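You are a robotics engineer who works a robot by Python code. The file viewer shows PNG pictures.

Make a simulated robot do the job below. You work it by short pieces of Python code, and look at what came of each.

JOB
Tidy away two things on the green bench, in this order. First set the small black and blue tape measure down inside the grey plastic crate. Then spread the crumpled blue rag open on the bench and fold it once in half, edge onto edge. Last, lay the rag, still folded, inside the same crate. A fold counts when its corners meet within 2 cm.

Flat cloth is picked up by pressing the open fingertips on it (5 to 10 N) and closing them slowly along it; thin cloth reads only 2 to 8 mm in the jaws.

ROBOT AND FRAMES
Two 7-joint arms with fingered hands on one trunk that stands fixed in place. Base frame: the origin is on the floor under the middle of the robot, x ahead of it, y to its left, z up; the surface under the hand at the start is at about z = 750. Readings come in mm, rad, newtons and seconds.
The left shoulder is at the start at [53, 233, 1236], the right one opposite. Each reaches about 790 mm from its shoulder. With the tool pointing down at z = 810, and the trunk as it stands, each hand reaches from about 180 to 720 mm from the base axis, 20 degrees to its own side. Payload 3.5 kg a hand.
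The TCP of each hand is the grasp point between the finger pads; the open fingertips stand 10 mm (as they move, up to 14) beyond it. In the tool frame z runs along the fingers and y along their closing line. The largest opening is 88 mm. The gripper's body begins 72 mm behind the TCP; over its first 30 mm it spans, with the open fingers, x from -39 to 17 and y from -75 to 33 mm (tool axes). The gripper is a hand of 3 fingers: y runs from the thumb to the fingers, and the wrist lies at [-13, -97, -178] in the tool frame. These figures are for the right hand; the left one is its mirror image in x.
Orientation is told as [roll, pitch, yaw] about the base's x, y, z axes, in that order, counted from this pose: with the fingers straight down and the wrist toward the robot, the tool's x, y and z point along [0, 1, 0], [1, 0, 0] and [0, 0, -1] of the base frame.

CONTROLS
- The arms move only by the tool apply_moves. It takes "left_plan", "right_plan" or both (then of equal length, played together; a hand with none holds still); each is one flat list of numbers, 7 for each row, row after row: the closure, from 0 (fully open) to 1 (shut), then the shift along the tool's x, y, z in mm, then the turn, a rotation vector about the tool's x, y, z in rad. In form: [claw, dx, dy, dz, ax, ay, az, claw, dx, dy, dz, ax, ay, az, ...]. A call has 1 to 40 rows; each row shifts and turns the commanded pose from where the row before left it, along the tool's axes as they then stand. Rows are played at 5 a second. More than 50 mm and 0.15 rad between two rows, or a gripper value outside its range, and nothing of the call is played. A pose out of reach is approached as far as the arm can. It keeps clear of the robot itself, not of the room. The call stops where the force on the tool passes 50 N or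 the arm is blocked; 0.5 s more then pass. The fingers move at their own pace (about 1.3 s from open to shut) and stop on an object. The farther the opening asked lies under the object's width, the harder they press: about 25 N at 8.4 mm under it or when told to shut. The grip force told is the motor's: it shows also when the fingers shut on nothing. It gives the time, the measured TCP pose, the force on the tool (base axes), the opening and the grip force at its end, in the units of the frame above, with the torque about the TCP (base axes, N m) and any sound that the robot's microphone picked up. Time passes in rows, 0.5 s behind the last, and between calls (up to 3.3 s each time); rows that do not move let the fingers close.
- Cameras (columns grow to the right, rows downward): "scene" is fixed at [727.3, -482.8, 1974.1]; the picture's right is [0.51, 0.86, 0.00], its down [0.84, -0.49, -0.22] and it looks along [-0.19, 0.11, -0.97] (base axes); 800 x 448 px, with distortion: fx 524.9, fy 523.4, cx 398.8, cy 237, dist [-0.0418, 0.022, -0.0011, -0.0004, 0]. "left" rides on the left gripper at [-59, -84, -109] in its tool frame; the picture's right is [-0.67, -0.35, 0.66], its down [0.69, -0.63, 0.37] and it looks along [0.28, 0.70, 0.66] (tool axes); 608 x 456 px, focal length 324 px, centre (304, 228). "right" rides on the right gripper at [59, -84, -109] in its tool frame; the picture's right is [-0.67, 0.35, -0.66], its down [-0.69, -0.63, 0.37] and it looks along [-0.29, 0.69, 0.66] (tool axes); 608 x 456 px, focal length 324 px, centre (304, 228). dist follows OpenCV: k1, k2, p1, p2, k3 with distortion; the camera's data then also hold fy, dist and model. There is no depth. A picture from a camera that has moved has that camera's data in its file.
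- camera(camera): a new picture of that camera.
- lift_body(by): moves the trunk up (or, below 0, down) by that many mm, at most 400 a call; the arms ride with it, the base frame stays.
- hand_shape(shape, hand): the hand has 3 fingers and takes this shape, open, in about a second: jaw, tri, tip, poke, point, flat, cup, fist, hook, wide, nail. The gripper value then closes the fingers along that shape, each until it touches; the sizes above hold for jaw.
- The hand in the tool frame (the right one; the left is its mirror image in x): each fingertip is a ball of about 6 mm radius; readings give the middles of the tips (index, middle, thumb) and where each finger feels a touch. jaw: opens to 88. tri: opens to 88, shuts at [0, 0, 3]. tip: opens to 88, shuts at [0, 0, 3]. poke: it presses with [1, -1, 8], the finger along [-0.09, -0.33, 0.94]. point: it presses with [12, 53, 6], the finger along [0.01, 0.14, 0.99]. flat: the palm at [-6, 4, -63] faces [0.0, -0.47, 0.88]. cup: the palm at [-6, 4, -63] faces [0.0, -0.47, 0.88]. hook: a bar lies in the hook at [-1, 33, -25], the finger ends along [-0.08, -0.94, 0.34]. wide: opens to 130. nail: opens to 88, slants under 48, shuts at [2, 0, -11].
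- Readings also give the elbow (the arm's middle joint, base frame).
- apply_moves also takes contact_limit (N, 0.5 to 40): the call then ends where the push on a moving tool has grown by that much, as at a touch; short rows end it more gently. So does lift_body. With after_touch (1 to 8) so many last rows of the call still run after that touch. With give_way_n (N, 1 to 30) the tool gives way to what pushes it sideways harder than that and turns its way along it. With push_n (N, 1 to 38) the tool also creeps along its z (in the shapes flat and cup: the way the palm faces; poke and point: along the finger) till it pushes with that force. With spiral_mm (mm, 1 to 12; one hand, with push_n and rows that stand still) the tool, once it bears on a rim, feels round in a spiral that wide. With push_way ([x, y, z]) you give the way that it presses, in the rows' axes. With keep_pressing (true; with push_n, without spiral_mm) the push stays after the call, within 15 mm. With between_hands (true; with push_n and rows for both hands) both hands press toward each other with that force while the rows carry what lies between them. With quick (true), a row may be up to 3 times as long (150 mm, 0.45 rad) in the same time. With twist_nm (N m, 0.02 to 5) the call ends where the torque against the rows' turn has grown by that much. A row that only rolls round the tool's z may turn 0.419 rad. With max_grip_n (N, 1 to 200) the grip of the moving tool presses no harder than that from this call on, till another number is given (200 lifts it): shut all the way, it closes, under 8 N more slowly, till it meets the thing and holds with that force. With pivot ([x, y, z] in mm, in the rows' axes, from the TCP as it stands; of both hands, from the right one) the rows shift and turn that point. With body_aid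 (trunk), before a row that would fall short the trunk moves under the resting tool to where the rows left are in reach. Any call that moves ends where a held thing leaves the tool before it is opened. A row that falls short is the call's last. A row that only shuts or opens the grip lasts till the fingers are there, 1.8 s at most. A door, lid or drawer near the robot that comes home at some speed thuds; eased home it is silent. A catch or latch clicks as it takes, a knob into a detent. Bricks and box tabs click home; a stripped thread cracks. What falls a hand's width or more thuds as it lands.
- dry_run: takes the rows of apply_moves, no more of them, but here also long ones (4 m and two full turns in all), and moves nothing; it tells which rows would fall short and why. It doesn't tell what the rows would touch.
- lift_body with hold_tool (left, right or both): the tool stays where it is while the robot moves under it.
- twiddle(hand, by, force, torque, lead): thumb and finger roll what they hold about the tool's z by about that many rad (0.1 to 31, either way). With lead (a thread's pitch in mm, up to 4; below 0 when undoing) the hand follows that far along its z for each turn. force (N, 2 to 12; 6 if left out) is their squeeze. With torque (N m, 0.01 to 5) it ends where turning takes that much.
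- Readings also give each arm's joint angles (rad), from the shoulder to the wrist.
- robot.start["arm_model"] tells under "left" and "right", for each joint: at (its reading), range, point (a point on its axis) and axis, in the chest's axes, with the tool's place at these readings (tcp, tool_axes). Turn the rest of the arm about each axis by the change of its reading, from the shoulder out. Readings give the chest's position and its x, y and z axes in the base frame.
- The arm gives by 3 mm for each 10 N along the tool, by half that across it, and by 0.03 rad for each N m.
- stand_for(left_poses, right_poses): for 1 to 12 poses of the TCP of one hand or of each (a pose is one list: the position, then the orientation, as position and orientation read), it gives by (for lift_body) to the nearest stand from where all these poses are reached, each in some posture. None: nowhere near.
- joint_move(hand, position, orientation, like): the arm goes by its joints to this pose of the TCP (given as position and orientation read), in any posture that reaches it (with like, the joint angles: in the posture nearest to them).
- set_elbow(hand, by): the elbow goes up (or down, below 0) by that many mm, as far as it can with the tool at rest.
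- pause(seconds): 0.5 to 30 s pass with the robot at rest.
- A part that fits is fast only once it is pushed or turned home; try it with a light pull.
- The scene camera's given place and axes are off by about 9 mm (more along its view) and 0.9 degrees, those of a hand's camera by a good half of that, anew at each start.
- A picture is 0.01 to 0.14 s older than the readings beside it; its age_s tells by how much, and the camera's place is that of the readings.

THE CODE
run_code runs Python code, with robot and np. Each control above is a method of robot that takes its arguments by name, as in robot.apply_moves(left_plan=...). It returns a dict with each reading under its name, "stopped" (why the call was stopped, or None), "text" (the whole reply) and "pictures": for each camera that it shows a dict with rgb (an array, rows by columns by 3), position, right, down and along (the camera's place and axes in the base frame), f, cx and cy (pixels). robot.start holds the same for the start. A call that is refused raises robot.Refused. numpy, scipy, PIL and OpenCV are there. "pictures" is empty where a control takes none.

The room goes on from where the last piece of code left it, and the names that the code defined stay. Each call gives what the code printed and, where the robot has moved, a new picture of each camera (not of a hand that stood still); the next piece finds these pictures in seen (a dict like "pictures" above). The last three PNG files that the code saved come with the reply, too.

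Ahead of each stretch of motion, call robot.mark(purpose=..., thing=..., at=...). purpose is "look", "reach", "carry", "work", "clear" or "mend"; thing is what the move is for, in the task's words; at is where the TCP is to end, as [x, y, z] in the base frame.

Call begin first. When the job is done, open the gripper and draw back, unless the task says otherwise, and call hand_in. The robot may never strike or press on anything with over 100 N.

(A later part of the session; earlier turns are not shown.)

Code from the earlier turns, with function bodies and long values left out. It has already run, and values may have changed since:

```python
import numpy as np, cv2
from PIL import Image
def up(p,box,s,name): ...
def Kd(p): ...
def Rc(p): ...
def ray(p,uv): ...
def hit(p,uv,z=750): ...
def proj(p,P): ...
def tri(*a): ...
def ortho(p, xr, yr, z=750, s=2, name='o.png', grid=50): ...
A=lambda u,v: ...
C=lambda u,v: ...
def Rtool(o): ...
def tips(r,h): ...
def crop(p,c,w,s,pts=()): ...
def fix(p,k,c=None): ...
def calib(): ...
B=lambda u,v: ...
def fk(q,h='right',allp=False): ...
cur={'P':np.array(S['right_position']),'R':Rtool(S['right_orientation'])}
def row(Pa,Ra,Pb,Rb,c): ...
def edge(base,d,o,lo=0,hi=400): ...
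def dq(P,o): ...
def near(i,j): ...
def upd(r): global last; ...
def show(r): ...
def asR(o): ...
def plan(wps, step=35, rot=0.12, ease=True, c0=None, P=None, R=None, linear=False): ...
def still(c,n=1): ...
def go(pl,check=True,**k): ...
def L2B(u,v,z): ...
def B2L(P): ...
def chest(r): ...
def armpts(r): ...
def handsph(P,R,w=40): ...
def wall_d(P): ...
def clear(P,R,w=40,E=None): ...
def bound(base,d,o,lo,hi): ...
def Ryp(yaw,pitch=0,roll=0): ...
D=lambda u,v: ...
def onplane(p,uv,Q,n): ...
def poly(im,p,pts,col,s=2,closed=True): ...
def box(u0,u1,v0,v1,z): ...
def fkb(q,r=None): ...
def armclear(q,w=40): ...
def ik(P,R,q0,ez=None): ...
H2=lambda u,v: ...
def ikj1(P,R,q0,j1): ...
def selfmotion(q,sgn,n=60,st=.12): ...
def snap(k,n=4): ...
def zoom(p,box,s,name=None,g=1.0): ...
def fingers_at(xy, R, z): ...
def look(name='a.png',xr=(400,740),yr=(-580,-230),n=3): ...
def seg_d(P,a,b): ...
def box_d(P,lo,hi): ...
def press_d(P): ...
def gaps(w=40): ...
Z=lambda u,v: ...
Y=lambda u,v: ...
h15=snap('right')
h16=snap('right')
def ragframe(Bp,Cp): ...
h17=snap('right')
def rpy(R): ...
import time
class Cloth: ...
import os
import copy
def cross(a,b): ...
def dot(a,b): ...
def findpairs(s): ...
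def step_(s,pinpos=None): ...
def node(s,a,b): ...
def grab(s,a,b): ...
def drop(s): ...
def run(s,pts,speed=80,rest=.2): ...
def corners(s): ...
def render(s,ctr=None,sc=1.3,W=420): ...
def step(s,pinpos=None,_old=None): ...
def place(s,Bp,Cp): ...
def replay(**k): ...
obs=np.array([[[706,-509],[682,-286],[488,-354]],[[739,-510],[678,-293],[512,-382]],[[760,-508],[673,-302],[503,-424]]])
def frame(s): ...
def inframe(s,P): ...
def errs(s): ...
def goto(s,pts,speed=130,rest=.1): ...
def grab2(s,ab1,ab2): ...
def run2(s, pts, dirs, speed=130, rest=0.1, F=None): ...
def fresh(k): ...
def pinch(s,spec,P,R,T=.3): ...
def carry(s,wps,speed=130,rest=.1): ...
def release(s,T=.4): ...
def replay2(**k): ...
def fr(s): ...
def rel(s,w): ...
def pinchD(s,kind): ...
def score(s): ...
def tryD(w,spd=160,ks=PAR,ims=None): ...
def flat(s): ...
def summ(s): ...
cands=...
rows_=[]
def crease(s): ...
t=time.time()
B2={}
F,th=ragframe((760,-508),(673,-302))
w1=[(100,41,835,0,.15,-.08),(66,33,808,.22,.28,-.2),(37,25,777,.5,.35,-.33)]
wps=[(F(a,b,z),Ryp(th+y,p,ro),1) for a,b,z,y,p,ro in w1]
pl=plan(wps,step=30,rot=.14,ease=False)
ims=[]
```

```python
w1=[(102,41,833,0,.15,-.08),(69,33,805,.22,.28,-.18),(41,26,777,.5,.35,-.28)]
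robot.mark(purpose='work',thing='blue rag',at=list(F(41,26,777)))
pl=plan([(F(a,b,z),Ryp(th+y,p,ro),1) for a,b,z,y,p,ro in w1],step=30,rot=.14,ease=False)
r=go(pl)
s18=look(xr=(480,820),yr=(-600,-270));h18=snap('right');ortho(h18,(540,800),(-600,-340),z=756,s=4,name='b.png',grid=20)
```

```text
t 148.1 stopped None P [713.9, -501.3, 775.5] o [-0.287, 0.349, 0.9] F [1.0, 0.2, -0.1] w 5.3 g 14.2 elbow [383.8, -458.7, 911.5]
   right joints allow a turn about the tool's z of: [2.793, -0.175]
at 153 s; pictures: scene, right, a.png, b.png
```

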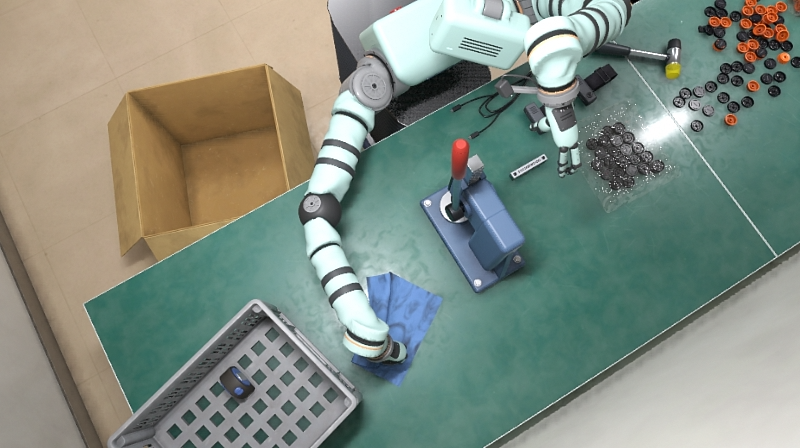

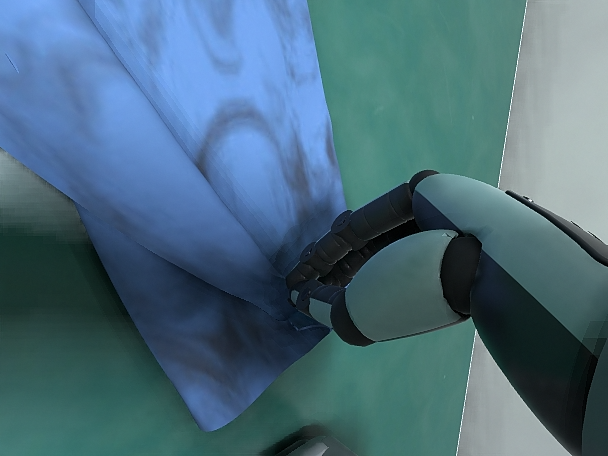

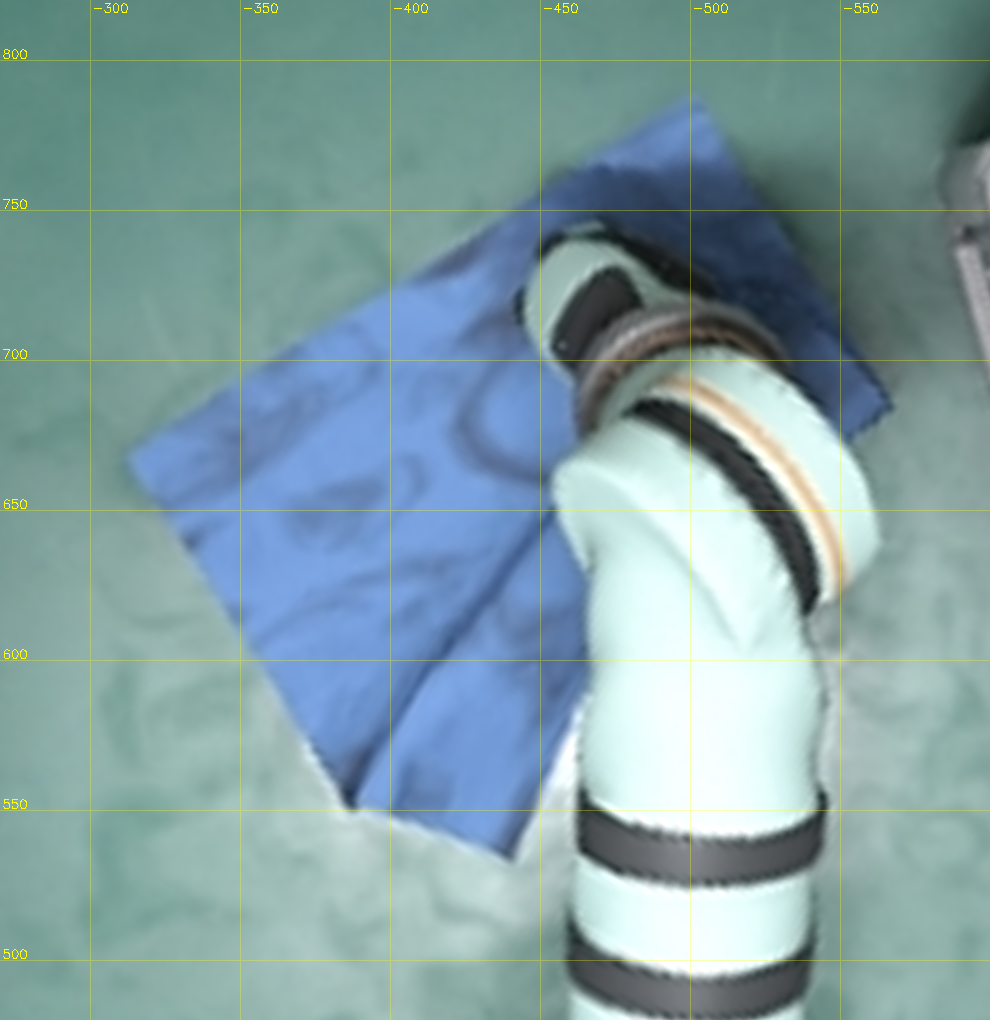

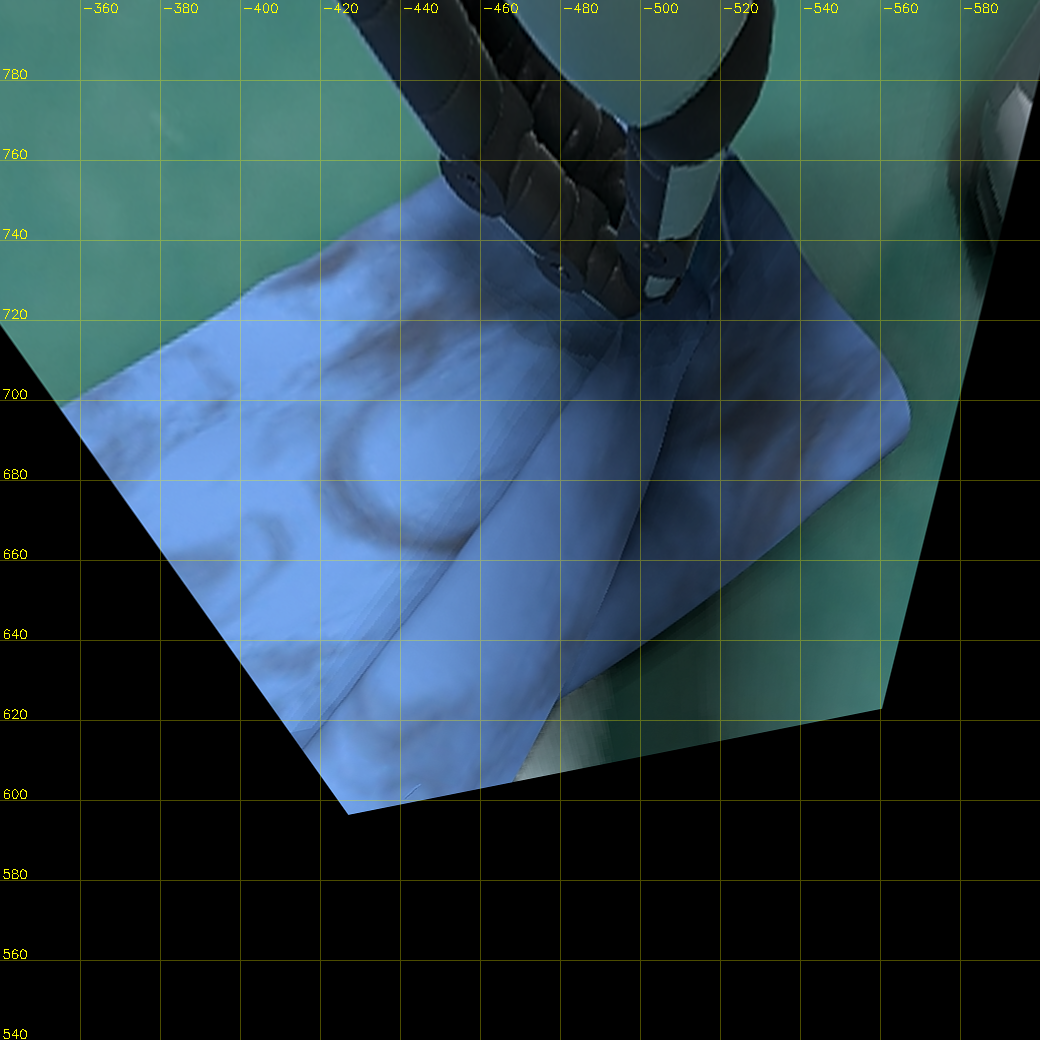

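```python
obs4=np.r_[obs,[[[788,-501],[667,-312],[533,-440]]]]
obsc=[None,(118,138),None,(123,139)]
def ridge_spec(s,c,along,side,hx=11,hd=17):
    d=s.uv-np.array(c);x=d@along;y=d@side;k=np.where((abs(x)<=hx)&(abs(y)<=hd))[0]
    if len(k)<3: k=np.argsort(np.hypot(x/hx,y/hd))[:3]
    return [(tuple(s.uv[i]),(x[i],np.sign(y[i])*min(abs(y[i]),2.5),-9+max(abs(y[i])-1.5,0))) for i in k]
def leftfold(s):
    q=np.array([inframe(s,p) for p in s.x[s.N-1::s.N]]);d=np.diff(q[:,0])/s.h;k=np.where((d<.45)|(np.diff(q[:,1])/s.h<-.5))[0];return q[k[0] if len(k) else -1,0]
Fo,tho=ragframe((760,-508),(673,-302))
STG=[[([503,-470,792],Ryp(-.68,0)),([540,-473,824],Ryp(-.42,.08)),([585,-477,830],Ryp(-.1,.17)),([627.4,-479,807],Ryp(.18,.25))],
     [([655,-484,790],Ryp(.38,.3)),([673.6,-488.6,771],Ryp(.55,.3))],
     [([657,-499,802],Ryp(.47,.22)),([633,-512,833],Ryp(.3,.1)),([628,-514,855],Ryp(.27,.085))],
     [(Fo(102,41,833),Ryp(tho,.15,-.08)),(Fo(69,33,805),Ryp(tho+.22,.28,-.18)),([714,-501.3,775.5],Ryp(.9,.35,-.28))]]
def replay3(k):
    s=Cloth(dt=.001,**k);place(s,(691,-504),(698,-279));u=np.sqrt(.5)
    pinch(s,ridge_spec(s,(200.5,25),np.array([-u,u]),np.array([-u,-u])),[492,-469,761],Ryp(-.76,0),.25);out=[];cr=[]
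    for w in STG:
        carry(s,w,125,.08);c=corners(s);out.append([c[k][:2] for k in 'BCD']);q=np.array([inframe(s,p) for p in s.x[::s.N]]);cr.append((q[:,0].max(),leftfold(s)))
    e=np.array(out)-obs4;ec=np.array([cr[1],cr[3]])-[obsc[1],obsc[3]]
    return float(np.sqrt(np.r_[e.ravel()**2,2*ec.ravel()**2].mean())),k,e.astype(int).tolist(),ec.astype(int).tolist(),s
import multiprocessing as mp
def pmap(f,args):
    ctx=mp.get_context('fork');qs=[];ps=[]
    def work(sub,conn):
        o=[]
        for a in sub:
            try: r=f(a)
            except Exception as ex: r=None
            o.append(tuple(dict(x.__dict__) if isinstance(x,Cloth) else x for x in r) if r else None)
        conn.send(o);conn.close();os._exit(0)
    for i in range(2):
        a,b=ctx.Pipe();p=ctx.Process(target=work,args=(args[i::2],b));p.start();qs.append(a);ps.append(p)
    o=[q.recv() for q in qs];[p.join() for p in ps];res=[None]*len(args);res[0::2]=o[0];res[1::2]=o[1];return res
def thaw(d): s=Cloth.__new__(Cloth);s.__dict__.update(copy.deepcopy(d));return s
rng=np.random.default_rng(0);FIT=[]
def rnd(): return dict(N=int(rng.choice([12,13,14,15,16,17])),Lg=round(rng.uniform(9,20),1),mu=round(rng.uniform(.22,.36),2),mc=round(rng.uniform(.3,1.1),2),shear=round(10**rng.uniform(-2.5,-.7),4))
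t=time.time()
FIT+=[replay3(rnd()) for i in range(12)]
print(time.time()-t)
for f in sorted(FIT,key=lambda f:f[0])[:6]: print(f[:4])
```

```text
116.63791298866272
(11.967090118016413, {'N': 17, 'Lg': 10.5, 'mu': 0.32, 'mc': 0.72, 'shear': 0.0114}, [[[2, 7], [0, 7], [0, -9]], [[-22, 9], [2, 13], [6, 5]], [[-6, 8], [-6, 8], [7, -13]], [[-30, 3], [-1, 18], [-1, -8]]], [[-6, -13], [-11, -14]])
(14.85215136173977, {'N': 17, 'Lg': 17.7, 'mu': 0.25, 'mc': 1.0, 'shear': 0.004}, [[[-10, 6], [0, 6], [3, -12]], [[-28, 11], [4, 15], [0, -3]], [[-4, 21], [-10, 17], [2, -7]], [[-13, 26], [-9, 26], [-1, -11]]], [[-6, -25], [2, -13]])
(15.509424702437416, {'N': 15, 'Lg': 18.0, 'mu': 0.22, 'mc': 0.99, 'shear': 0.0036}, [[[5, 10], [-1, 8], [1, -14]], [[-25, 13], [2, 16], [-1, -7]], [[0, 23], [-13, 15], [1, -15]], [[-2, 34], [-14, 23], [-3, -20]]], [[-6, -25], [4, 3]])
(21.301174438712174, {'N': 16, 'Lg': 16.5, 'mu': 0.31, 'mc': 0.85, 'shear': 0.0159}, [[[5, 8], [-1, 7], [0, -13]], [[-20, 11], [1, 14], [-4, -10]], [[-13, 11], [-6, 14], [4, -9]], [[-39, 4], [-1, 24], [-1, -11]]], [[-13, -19], [-33, -50]])
(27.58061481807831, {'N': 15, 'Lg': 19.0, 'mu': 0.3, 'mc': 0.88, 'shear': 0.0301}, [[[52, 33], [-17, 13], [-17, -30]], [[30, 42], [-18, 20], [-17, -34]], [[10, 36], [-18, 23], [-1, -11]], [[-12, 32], [-15, 29], [-6, -17]]], [[1, 49], [-10, -12]])
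(34.40981905542993, {'N': 14, 'Lg': 12.5, 'mu': 0.3, 'mc': 0.57, 'shear': 0.016}, [[[38, 19], [-15, 6], [4, -2]], [[14, 23], [-13, 12], [46, 47]], [[13, 29], [-22, 11], [87, 61]], [[-2, 31], [-18, 18], [56, 83]]], [[1, 14], [-2, -2]])
at 153 s; pictures: none, as the robot has not moved
```

```python
FIT.sort(key=lambda f:f[0])
M=[FIT[0][4],FIT[1][4],FIT[2][4]]
f4=replay3(dict(N=19,Lg=15,mu=.25,mc=.8,shear=.02));print(f4[:4]);M.append(f4[4])
def pinchC(s,a0,b0,dist=27):
    # thumb on the corner's tip, fingers inside
    u=np.sqrt(.5);inn=np.array([-u,u if b0==0 else -u]);c=np.array([a0,b0])+dist*inn
    from scipy.interpolate import griddata
    X=griddata(s.uv,s.x,[c,c+10*inn,c+8*np.array([inn[1],-inn[0]])]);d=X[1]-X[0];hd=np.arctan2(d[1],d[0]);R=Ryp(hd,0)
    al=np.array([inn[1],-inn[0]]);al=al*np.sign((X[2]-X[0])@R[:,0])
    pinch(s,ridge_spec(s,c,al,inn,12,15),[X[0][0],X[0][1],761],R,.2);return hd-fr(s)[1]
def exp1(arg):
    mi,w1,w2=arg;s=copy.deepcopy(M[mi]);carry(s,rel(s,w1[:-2]),150,.02);carry(s,rel(s,w1[-2:]),170,.08);p=inframe(s,s.P).round().tolist();release(s,.3);c1=crease(s);e1=summ(s);im1=render(s,None,.85,260)
    pinchC(s,224,224);q=inframe(s,s.P);w=[(q[0]-25,q[1]-18,790,.1,.3)]+w2;carry(s,rel(s,w),170,.08);release(s,.3)
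    return (p,c1,e1,summ(s),np.vstack([im1,render(s,None,.85,260)]))
w2=[(72,125,818,.1,.6),(25,150,805,.4,.7),(32,197,778,.6,.7)]
W1=[[(85,55,820,.3,.2),(95,62,858,.3,.2),(55,62,822,.5,.3),(22,62,777,.6,.4)],[(80,65,825,.3,.2),(88,80,870,.3,.2),(40,85,830,.5,.3),(-2,88,777,.7,.4)]]
t=time.time();o=pmap(exp1,[(mi,w1,w2) for w1 in W1 for mi in range(4)]);print(time.time()-t)
for x in o: print(x[:4])
Image.fromarray(np.vstack([np.hstack([x[4] for x in o[:4]]),np.hstack([x[4] for x in o[4:]])])).save('a.png')
```

```text
(16.517651433802243, {'N': 19, 'Lg': 15, 'mu': 0.25, 'mc': 0.8, 'shear': 0.02}, [[[16, 13], [-5, 9], [-5, -17]], [[-7, 15], [-4, 15], [-8, -20]], [[-2, 22], [-12, 18], [4, -13]], [[-28, 15], [-7, 27], [0, -12]]], [[-6, -13], [-10, -28]])
55.56597399711609
([22.0, 62.0, 777.0], [84, 98, 108], ([12, 20], [191, -79], 52), ([29, 18], [-23, -31], 20))
([23.0, 62.0, 777.0], [97, 109, 117], ([17, 17], [190, -76], 53), ([-15, 38], [1, 8], 11))
([25.0, 62.0, 777.0], [90, 100, 113], ([22, 23], [190, -67], 53), ([32, 26], [1, -6], 20))
([23.0, 62.0, 777.0], [89, 105, 111], ([3, 34], [190, -85], 51), ([-18, 40], [0, 4], 10))
([-1.0, 88.0, 777.0], [59, 80, 94], ([-16, 52], [182, -84], 55), ([-5, 35], [-23, -15], 33))
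([-1.0, 88.0, 777.0], [70, 90, 105], ([-15, 49], [180, -80], 53), ([-19, 45], [1, 6], 25))
([2.0, 88.0, 777.0], [62, 80, 103], ([-18, 62], [180, -69], 56), ([-16, 62], [2, -6], 33))
([-1.0, 88.0, 777.0], [74, 86, 97], ([-19, 32], [178, -92], 50), ([-51, 50], [-18, 12], 28))
at 153 s; pictures: a.png
```

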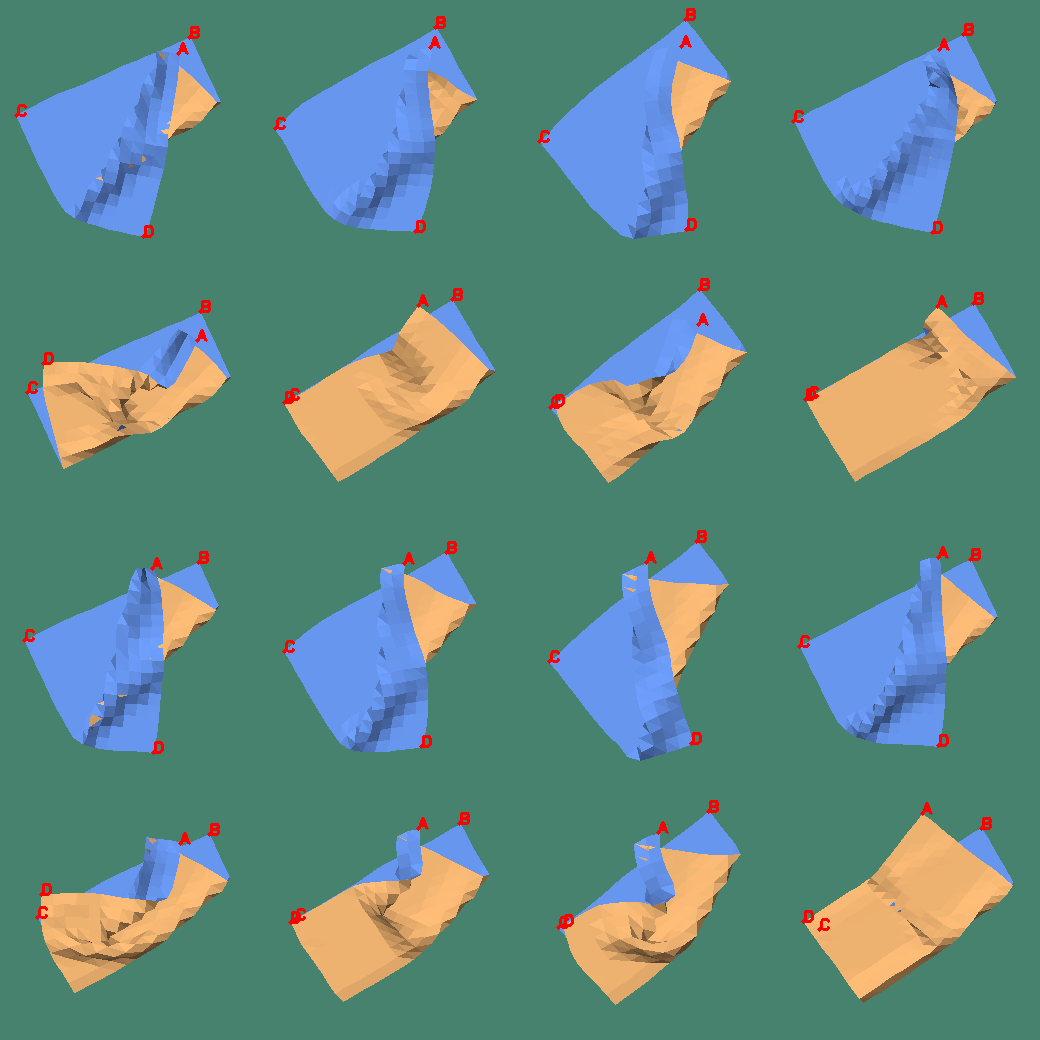

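```python
def prep(mi):
    s=copy.deepcopy(M[mi]);p=inframe(s,s.P).round().tolist();release(s,.3);c1=crease(s);e1=summ(s);im=render(s,None,.85,260);pinchC(s,224,224);return (p,c1,e1,im,s)
o=pmap(prep,list(range(4)));MD=[thaw(x[4]) for x in o];top=np.hstack([x[3] for x in o])
for x in o: print(x[:3])
def exp2(arg):
    mi,w2=arg;s=copy.deepcopy(MD[mi]);q=inframe(s,s.P);w=[(q[0]-25,q[1]-18,790,.1,.3)]+w2;carry(s,rel(s,w),170,.08);release(s,.3)
    return (summ(s),crease(s),render(s,None,.85,260))
W2=[[(72,115,818,.1,.6),(20,140,805,.4,.7),(32,197,778,.6,.7)],
    [(85,105,845,.1,.5),(15,125,815,.4,.7),(10,170,790,.5,.7),(32,197,778,.6,.7)],
    [(70,95,820,.0,.6),(-10,115,800,.3,.7),(0,170,790,.5,.7),(32,197,778,.6,.7)]]
t=time.time();o=pmap(exp2,[(mi,w) for w in W2 for mi in range(4)]);print(time.time()-t)
for x in o: print(x[:2])
Image.fromarray(np.vstack([top]+[np.hstack([x[2] for x in o[4*i:4*i+4]]) for i in range(len(W2))])).save('a.png')
```

```text
([41.0, 15.0, 776.0], [112, 113, 112], ([24, -3], [188, -84], 51))
([65.0, 9.0, 776.0], [126, 125, 123], ([58, -23], [196, -75], 60))
([78.0, 15.0, 776.0], [128, 131, 134], ([90, -17], [207, -59], 69))
([48.0, 6.0, 776.0], [112, 111, 109], ([33, -22], [193, -90], 54))
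41.67754101753235
(([25, 1], [28, 2], 7), [108, 110, 111])
(([29, -11], [1, -13], 14), [126, 121, 115])
(([64, -2], [5, -10], 25), [142, 127, 127])
(([0, -2], [0, -2], 2), [112, 112, 112])
(([25, 2], [28, 2], 7), [108, 110, 111])
(([29, -11], [1, -14], 14), [126, 122, 113])
(([63, -6], [2, -15], 23), [140, 128, 125])
(([1, -7], [-22, -9], 9), [112, 109, 103])
(([0, 3], [4, 3], 15), [112, 109, 102])
(([31, -34], [-52, -52], 30), [125, 117, 109])
(([38, -22], [-24, -32], 19), [128, 119, 113])
(([0, -13], [-25, -14], 14), [112, 104, 103])
at 153 s; pictures: a.png
```

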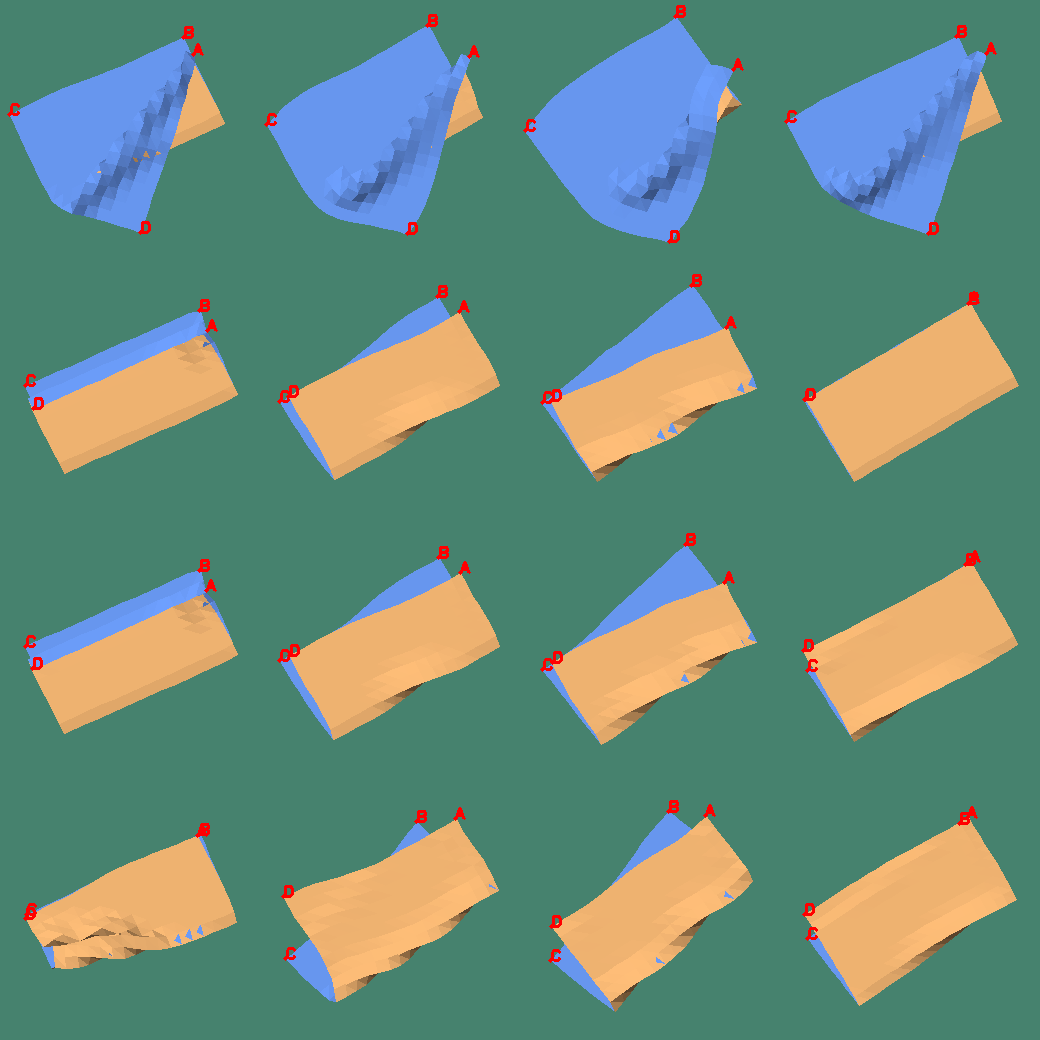

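```python
def rnd2(): return dict(N=int(rng.choice([18,19,20])),Lg=round(rng.uniform(7,13),1),mu=round(rng.uniform(.25,.42),2),mc=round(rng.uniform(.4,1.3),2),shear=round(10**rng.uniform(-1.6,-.3),3))
t=time.time();o=pmap(replay3,[rnd2() for i in range(18)]);print(time.time()-t)
FIT+=[x[:4]+(thaw(x[4]),) for x in o if x];FIT.sort(key=lambda f:f[0])
for f in FIT[:8]: print(round(f[0],1),f[1:4],inframe(f[4],f[4].P).round())
Image.fromarray(np.hstack([render(f[4],(660,-430),1.,300) for f in FIT[:5]])).save('a.png')
```

```text
109.18930387496948
12.0 ({'N': 17, 'Lg': 10.5, 'mu': 0.32, 'mc': 0.72, 'shear': 0.0114}, [[[2, 7], [0, 7], [0, -9]], [[-22, 9], [2, 13], [6, 5]], [[-6, 8], [-6, 8], [7, -13]], [[-30, 3], [-1, 18], [-1, -8]]], [[-6, -13], [-11, -14]]) [ 41.  15. 776.]
12.4 ({'N': 20, 'Lg': 7.9, 'mu': 0.33, 'mc': 1.12, 'shear': 0.05}, [[[16, 10], [-11, 5], [-6, -20]], [[3, 15], [-13, 8], [0, -5]], [[7, 19], [-23, 4], [15, 4]], [[-5, 18], [-19, 9], [2, -6]]], [[-13, 0], [-5, -9]]) [ 66.  26. 776.]
12.8 ({'N': 19, 'Lg': 12.7, 'mu': 0.33, 'mc': 0.78, 'shear': 0.161}, [[[9, 8], [-4, 6], [0, -18]], [[-3, 10], [-4, 8], [-4, -17]], [[10, 17], [-12, 7], [-5, -16]], [[-8, 13], [-10, 12], [-4, -21]]], [[-18, -7], [-18, -4]]) [ 62.  24. 776.]
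13.8 ({'N': 19, 'Lg': 11.3, 'mu': 0.41, 'mc': 0.5, 'shear': 0.223}, [[[6, 6], [-4, 5], [2, -19]], [[0, 10], [-8, 5], [0, -19]], [[4, 16], [-13, 7], [-2, -18]], [[-16, 12], [-12, 14], [0, -21]]], [[-11, -14], [-20, -17]]) [ 56.  19. 776.]
14.0 ({'N': 18, 'Lg': 12.8, 'mu': 0.35, 'mc': 0.63, 'shear': 0.052}, [[[17, 11], [-10, 6], [-8, -21]], [[-8, 14], [-8, 13], [-10, -16]], [[-2, 15], [-14, 11], [-1, -15]], [[-20, 12], [-10, 18], [-3, -11]]], [[-12, -9], [-4, -21]]) [ 52.  15. 776.]
14.9 ({'N': 17, 'Lg': 17.7, 'mu': 0.25, 'mc': 1.0, 'shear': 0.004}, [[[-10, 6], [0, 6], [3, -12]], [[-28, 11], [4, 15], [0, -3]], [[-4, 21], [-10, 17], [2, -7]], [[-13, 26], [-9, 26], [-1, -11]]], [[-6, -25], [2, -13]]) [ 65.   9. 776.]
15.5 ({'N': 15, 'Lg': 18.0, 'mu': 0.22, 'mc': 0.99, 'shear': 0.0036}, [[[5, 10], [-1, 8], [1, -14]], [[-25, 13], [2, 16], [-1, -7]], [[0, 23], [-13, 15], [1, -15]], [[-2, 34], [-14, 23], [-3, -20]]], [[-6, -25], [4, 3]]) [ 78.  15. 776.]
16.1 ({'N': 20, 'Lg': 10.3, 'mu': 0.39, 'mc': 0.9, 'shear': 0.06}, [[[6, 7], [-6, 5], [-3, -18]], [[-19, 9], [-5, 12], [-4, -14]], [[-12, 8], [-11, 9], [1, -13]], [[-32, 4], [-7, 18], [-3, -14]]], [[-15, -12], [-16, -32]]) [ 40.  13. 776.]
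at 153 s; pictures: a.png
```

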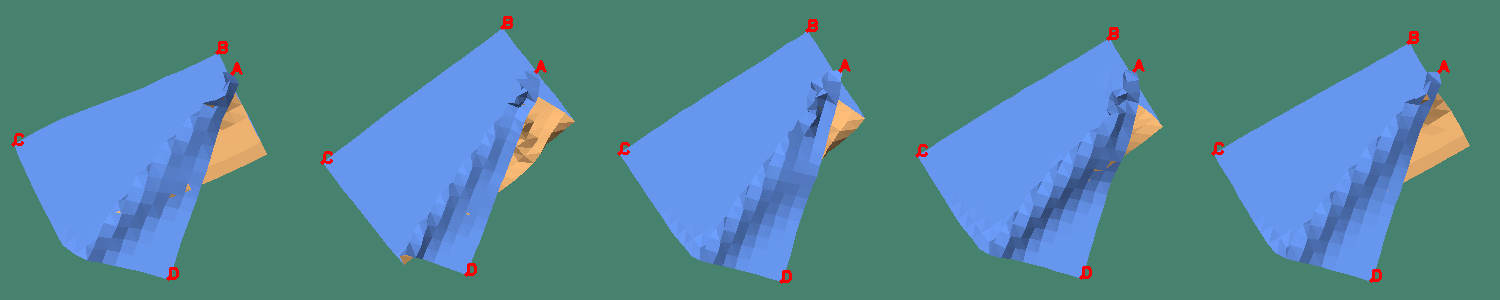

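```python
h18=snap('right',8);s18=snap('scene',8)
zoom(h18,(230,240,380,400),7,'a.png',g=.55)
zoom(s18,(345,325,425,392),13,'b.png',g=.7)
a_=zoom(h15,(250,270,370,370),5,g=.55);b_=zoom(h16,(250,270,370,370),5,g=.55);c_=zoom(h17,(250,270,370,370),5,g=.55)
Image.fromarray(np.hstack([a_,b_,c_])).save('c.png')
```

```text
at 166 s; pictures: a.png, b.png, c.png
```

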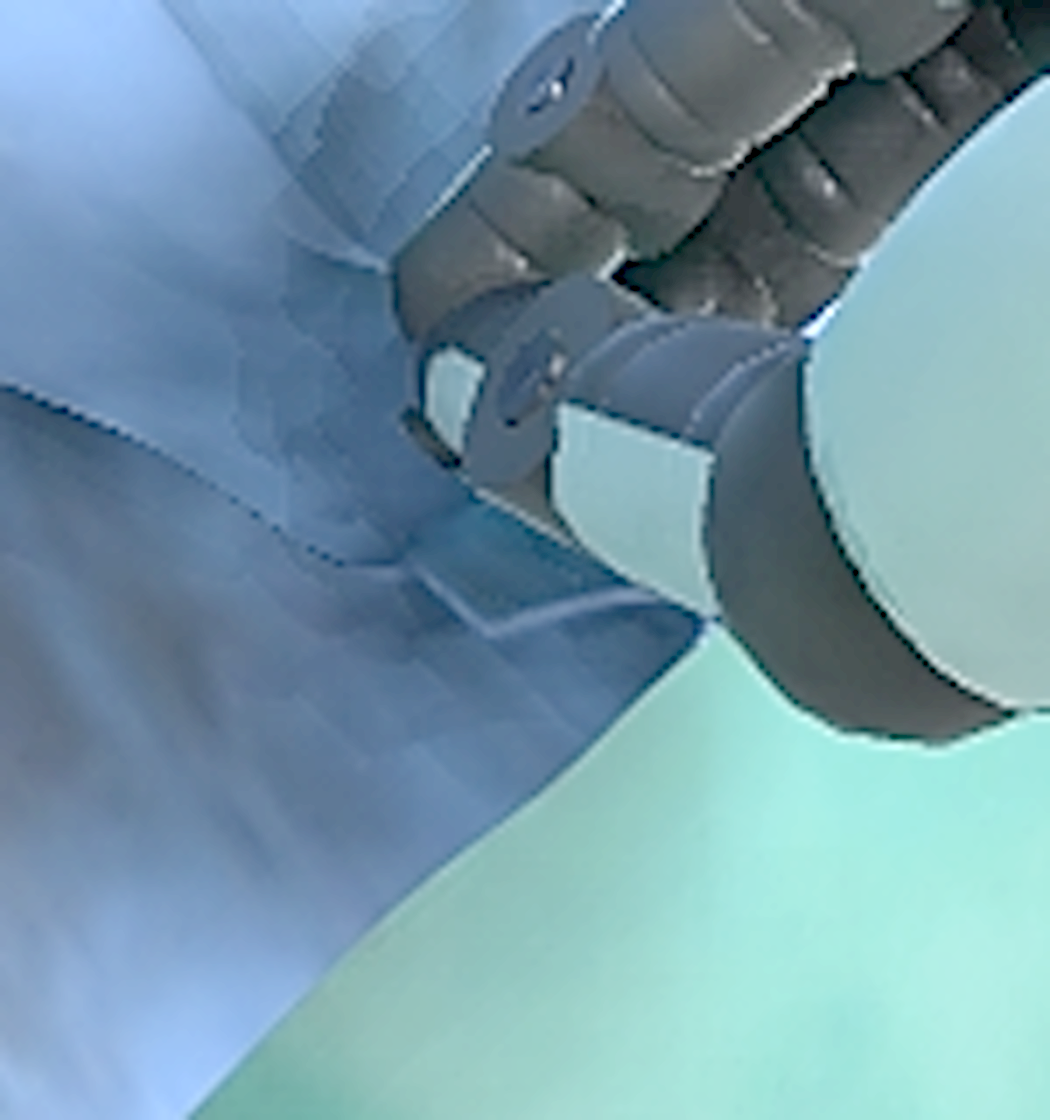

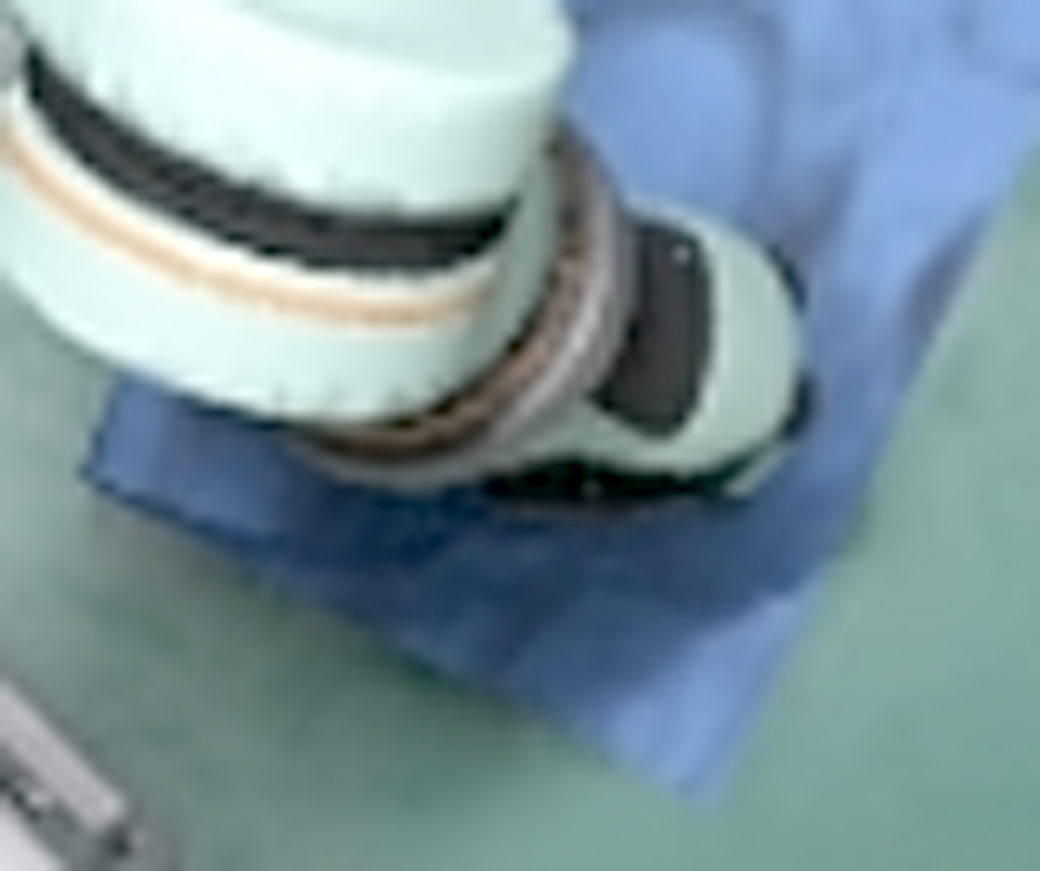

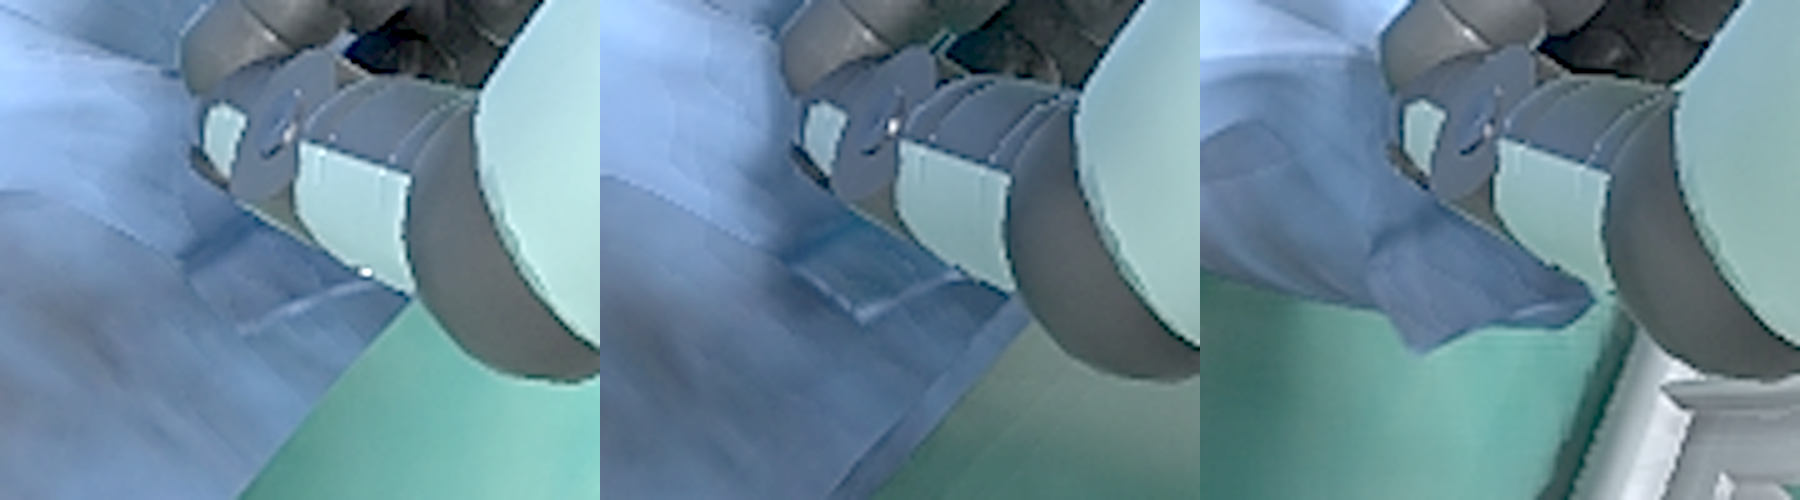

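```python
M=[FIT[i][4] for i in (0,1,2,4)]
def exp3(arg):
    mi,w1,spd=arg;s=copy.deepcopy(M[mi]);p0=inframe(s,s.P);B0=s.x[0].copy()
    w=[(a,b-40+p0[1],z,y,p,r_) for a,b,z,y,p,r_ in w1];carry(s,rel(s,w),spd,.15);p=(inframe(s,s.P)-[0,p0[1]-40,0]).round().tolist();sl=round(float(np.linalg.norm(s.x[0]-B0)))
    release(s,.3);c1=crease(s);e1=summ(s);im1=render(s,None,.85,260)
    pinchC(s,224,224);q=inframe(s,s.P);w=[(q[0]-25,q[1]-18,790,.1,.3),(72,115,818,.1,.6),(20,140,805,.4,.7),(32,197,778,.6,.7)];carry(s,rel(s,w),170,.08);release(s,.3)
    return (p,sl,c1,e1[0],summ(s),np.vstack([im1,render(s,None,.85,260)]))
W1=[([(82,55,812,.2,.25,-.2),(98,60,852,.1,.2,-.2),(62,57,822,.3,.3,-.25),(30,54,777,.4,.35,-.3)],150),
    ([(78,60,812,.2,.25,-.2),(90,70,855,.1,.2,-.2),(55,66,822,.3,.3,-.25),(28,56,777,.4,.35,-.3)],150),
    ([(62,48,800,.3,.3,-.25),(24,50,780,.4,.35,-.3)],300)]
t=time.time();o=pmap(exp3,[(mi,)+w for w in W1 for mi in range(4)]);print(time.time()-t)
for x in o: print(x[:5])
Image.fromarray(np.vstack([np.hstack([x[5] for x in o[4*i:4*i+4]]) for i in range(len(W1))])).save('a.png')
```

```text
95.87915205955505
([33.0, 55.0, 777.0], 4, [103, 112, 113], [17, 4], ([0, 4], [0, 4], 3))
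([38.0, 57.0, 777.0], 10, [99, 109, 116], [30, 30], ([35, 35], [-2, -4], 14))
([39.0, 56.0, 777.0], 12, [87, 94, 99], [39, -7], ([-28, 12], [-6, 11], 15))
([31.0, 55.0, 777.0], 2, [88, 92, 102], [36, 2], ([-38, 17], [-8, 14], 19))
([29.0, 56.0, 777.0], 1, [98, 105, 111], [7, 11], ([9, 11], [1, 5], 6))
([32.0, 57.0, 777.0], 6, [94, 106, 116], [23, 32], ([26, 34], [0, -9], 14))
([32.0, 57.0, 777.0], 5, [74, 85, 95], [26, -2], ([-30, 20], [-5, 18], 22))
([30.0, 56.0, 777.0], 2, [97, 106, 105], [22, -2], ([-14, 5], [-8, 5], 8))
([32.0, 51.0, 780.0], 9, [98, 108, 111], [19, 4], ([10, 8], [0, 5], 3))
([41.0, 55.0, 780.0], 21, [102, 110, 117], [31, 28], ([30, 33], [2, -30], 15))
([46.0, 58.0, 780.0], 28, [97, 104, 112], [30, 32], ([-6, 9], [8, 8], 5))
([32.0, 52.0, 780.0], 10, [105, 106, 105], [17, 3], ([-12, 12], [9, 10], 7))
at 166 s; pictures: a.png
```

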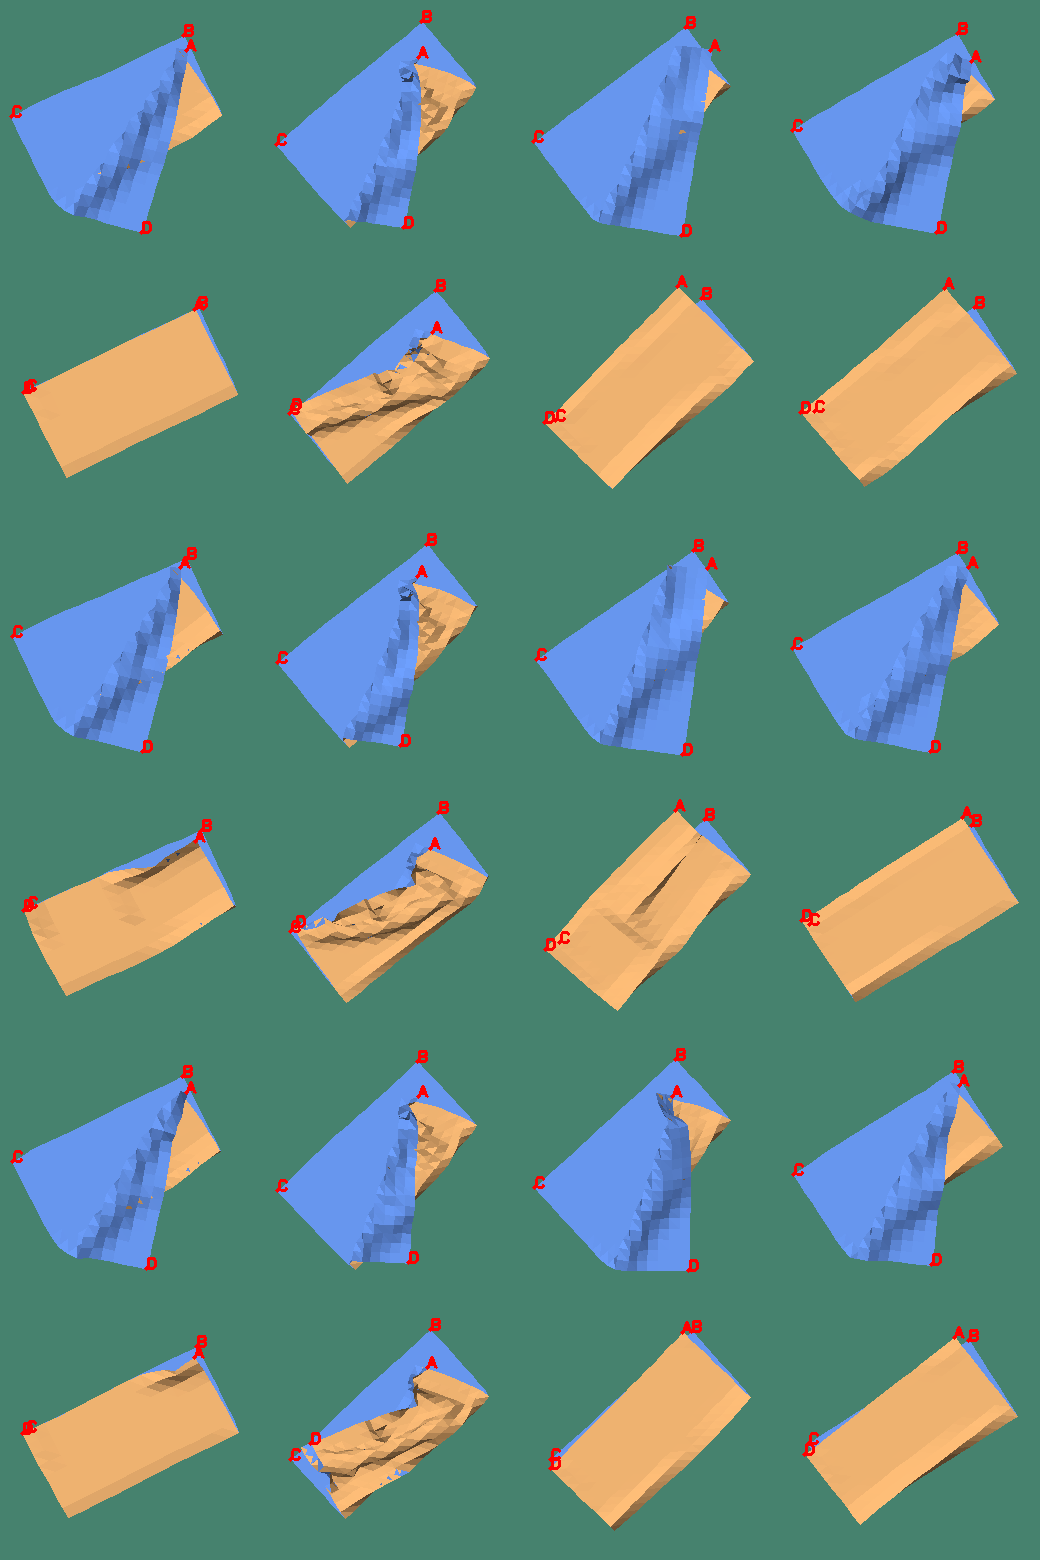

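```python
F,th=ragframe((788,-501),(667,-312))
w1=[(80,57,812,.2,.25,-.2),(96,64,850,.1,.2,-.2),(60,60,822,.3,.3,-.25),(31,54,777,.4,.35,-.3)]
robot.mark(purpose='mend',thing='blue rag',at=list(F(31,54,777)))
pl=plan([(F(a,b,z),Ryp(th+y,p,ro),1) for a,b,z,y,p,ro in w1],step=22,rot=.14,ease=False);print(len(pl)/7,gaps(5))
r=go(pl)
s19=look(xr=(480,820),yr=(-600,-270));h19=snap('right');ortho(h19,(560,820),(-600,-340),z=756,s=4,name='b.png',grid=20)
```

```text
9.0 [55, 55, 61, 66, 68, 71, 72, 74, 77]
t 169.0 stopped None P [731.6, -472.5, 777.2] o [-0.294, 0.349, 0.971] F [0.7, -0.3, 0.4] w 5.3 g 13.6 elbow [399.2, -438.4, 909.1]
   right joints allow a turn about the tool's z of: [3.142, -0.175]
at 174 s; pictures: scene, right, a.png, b.png
```

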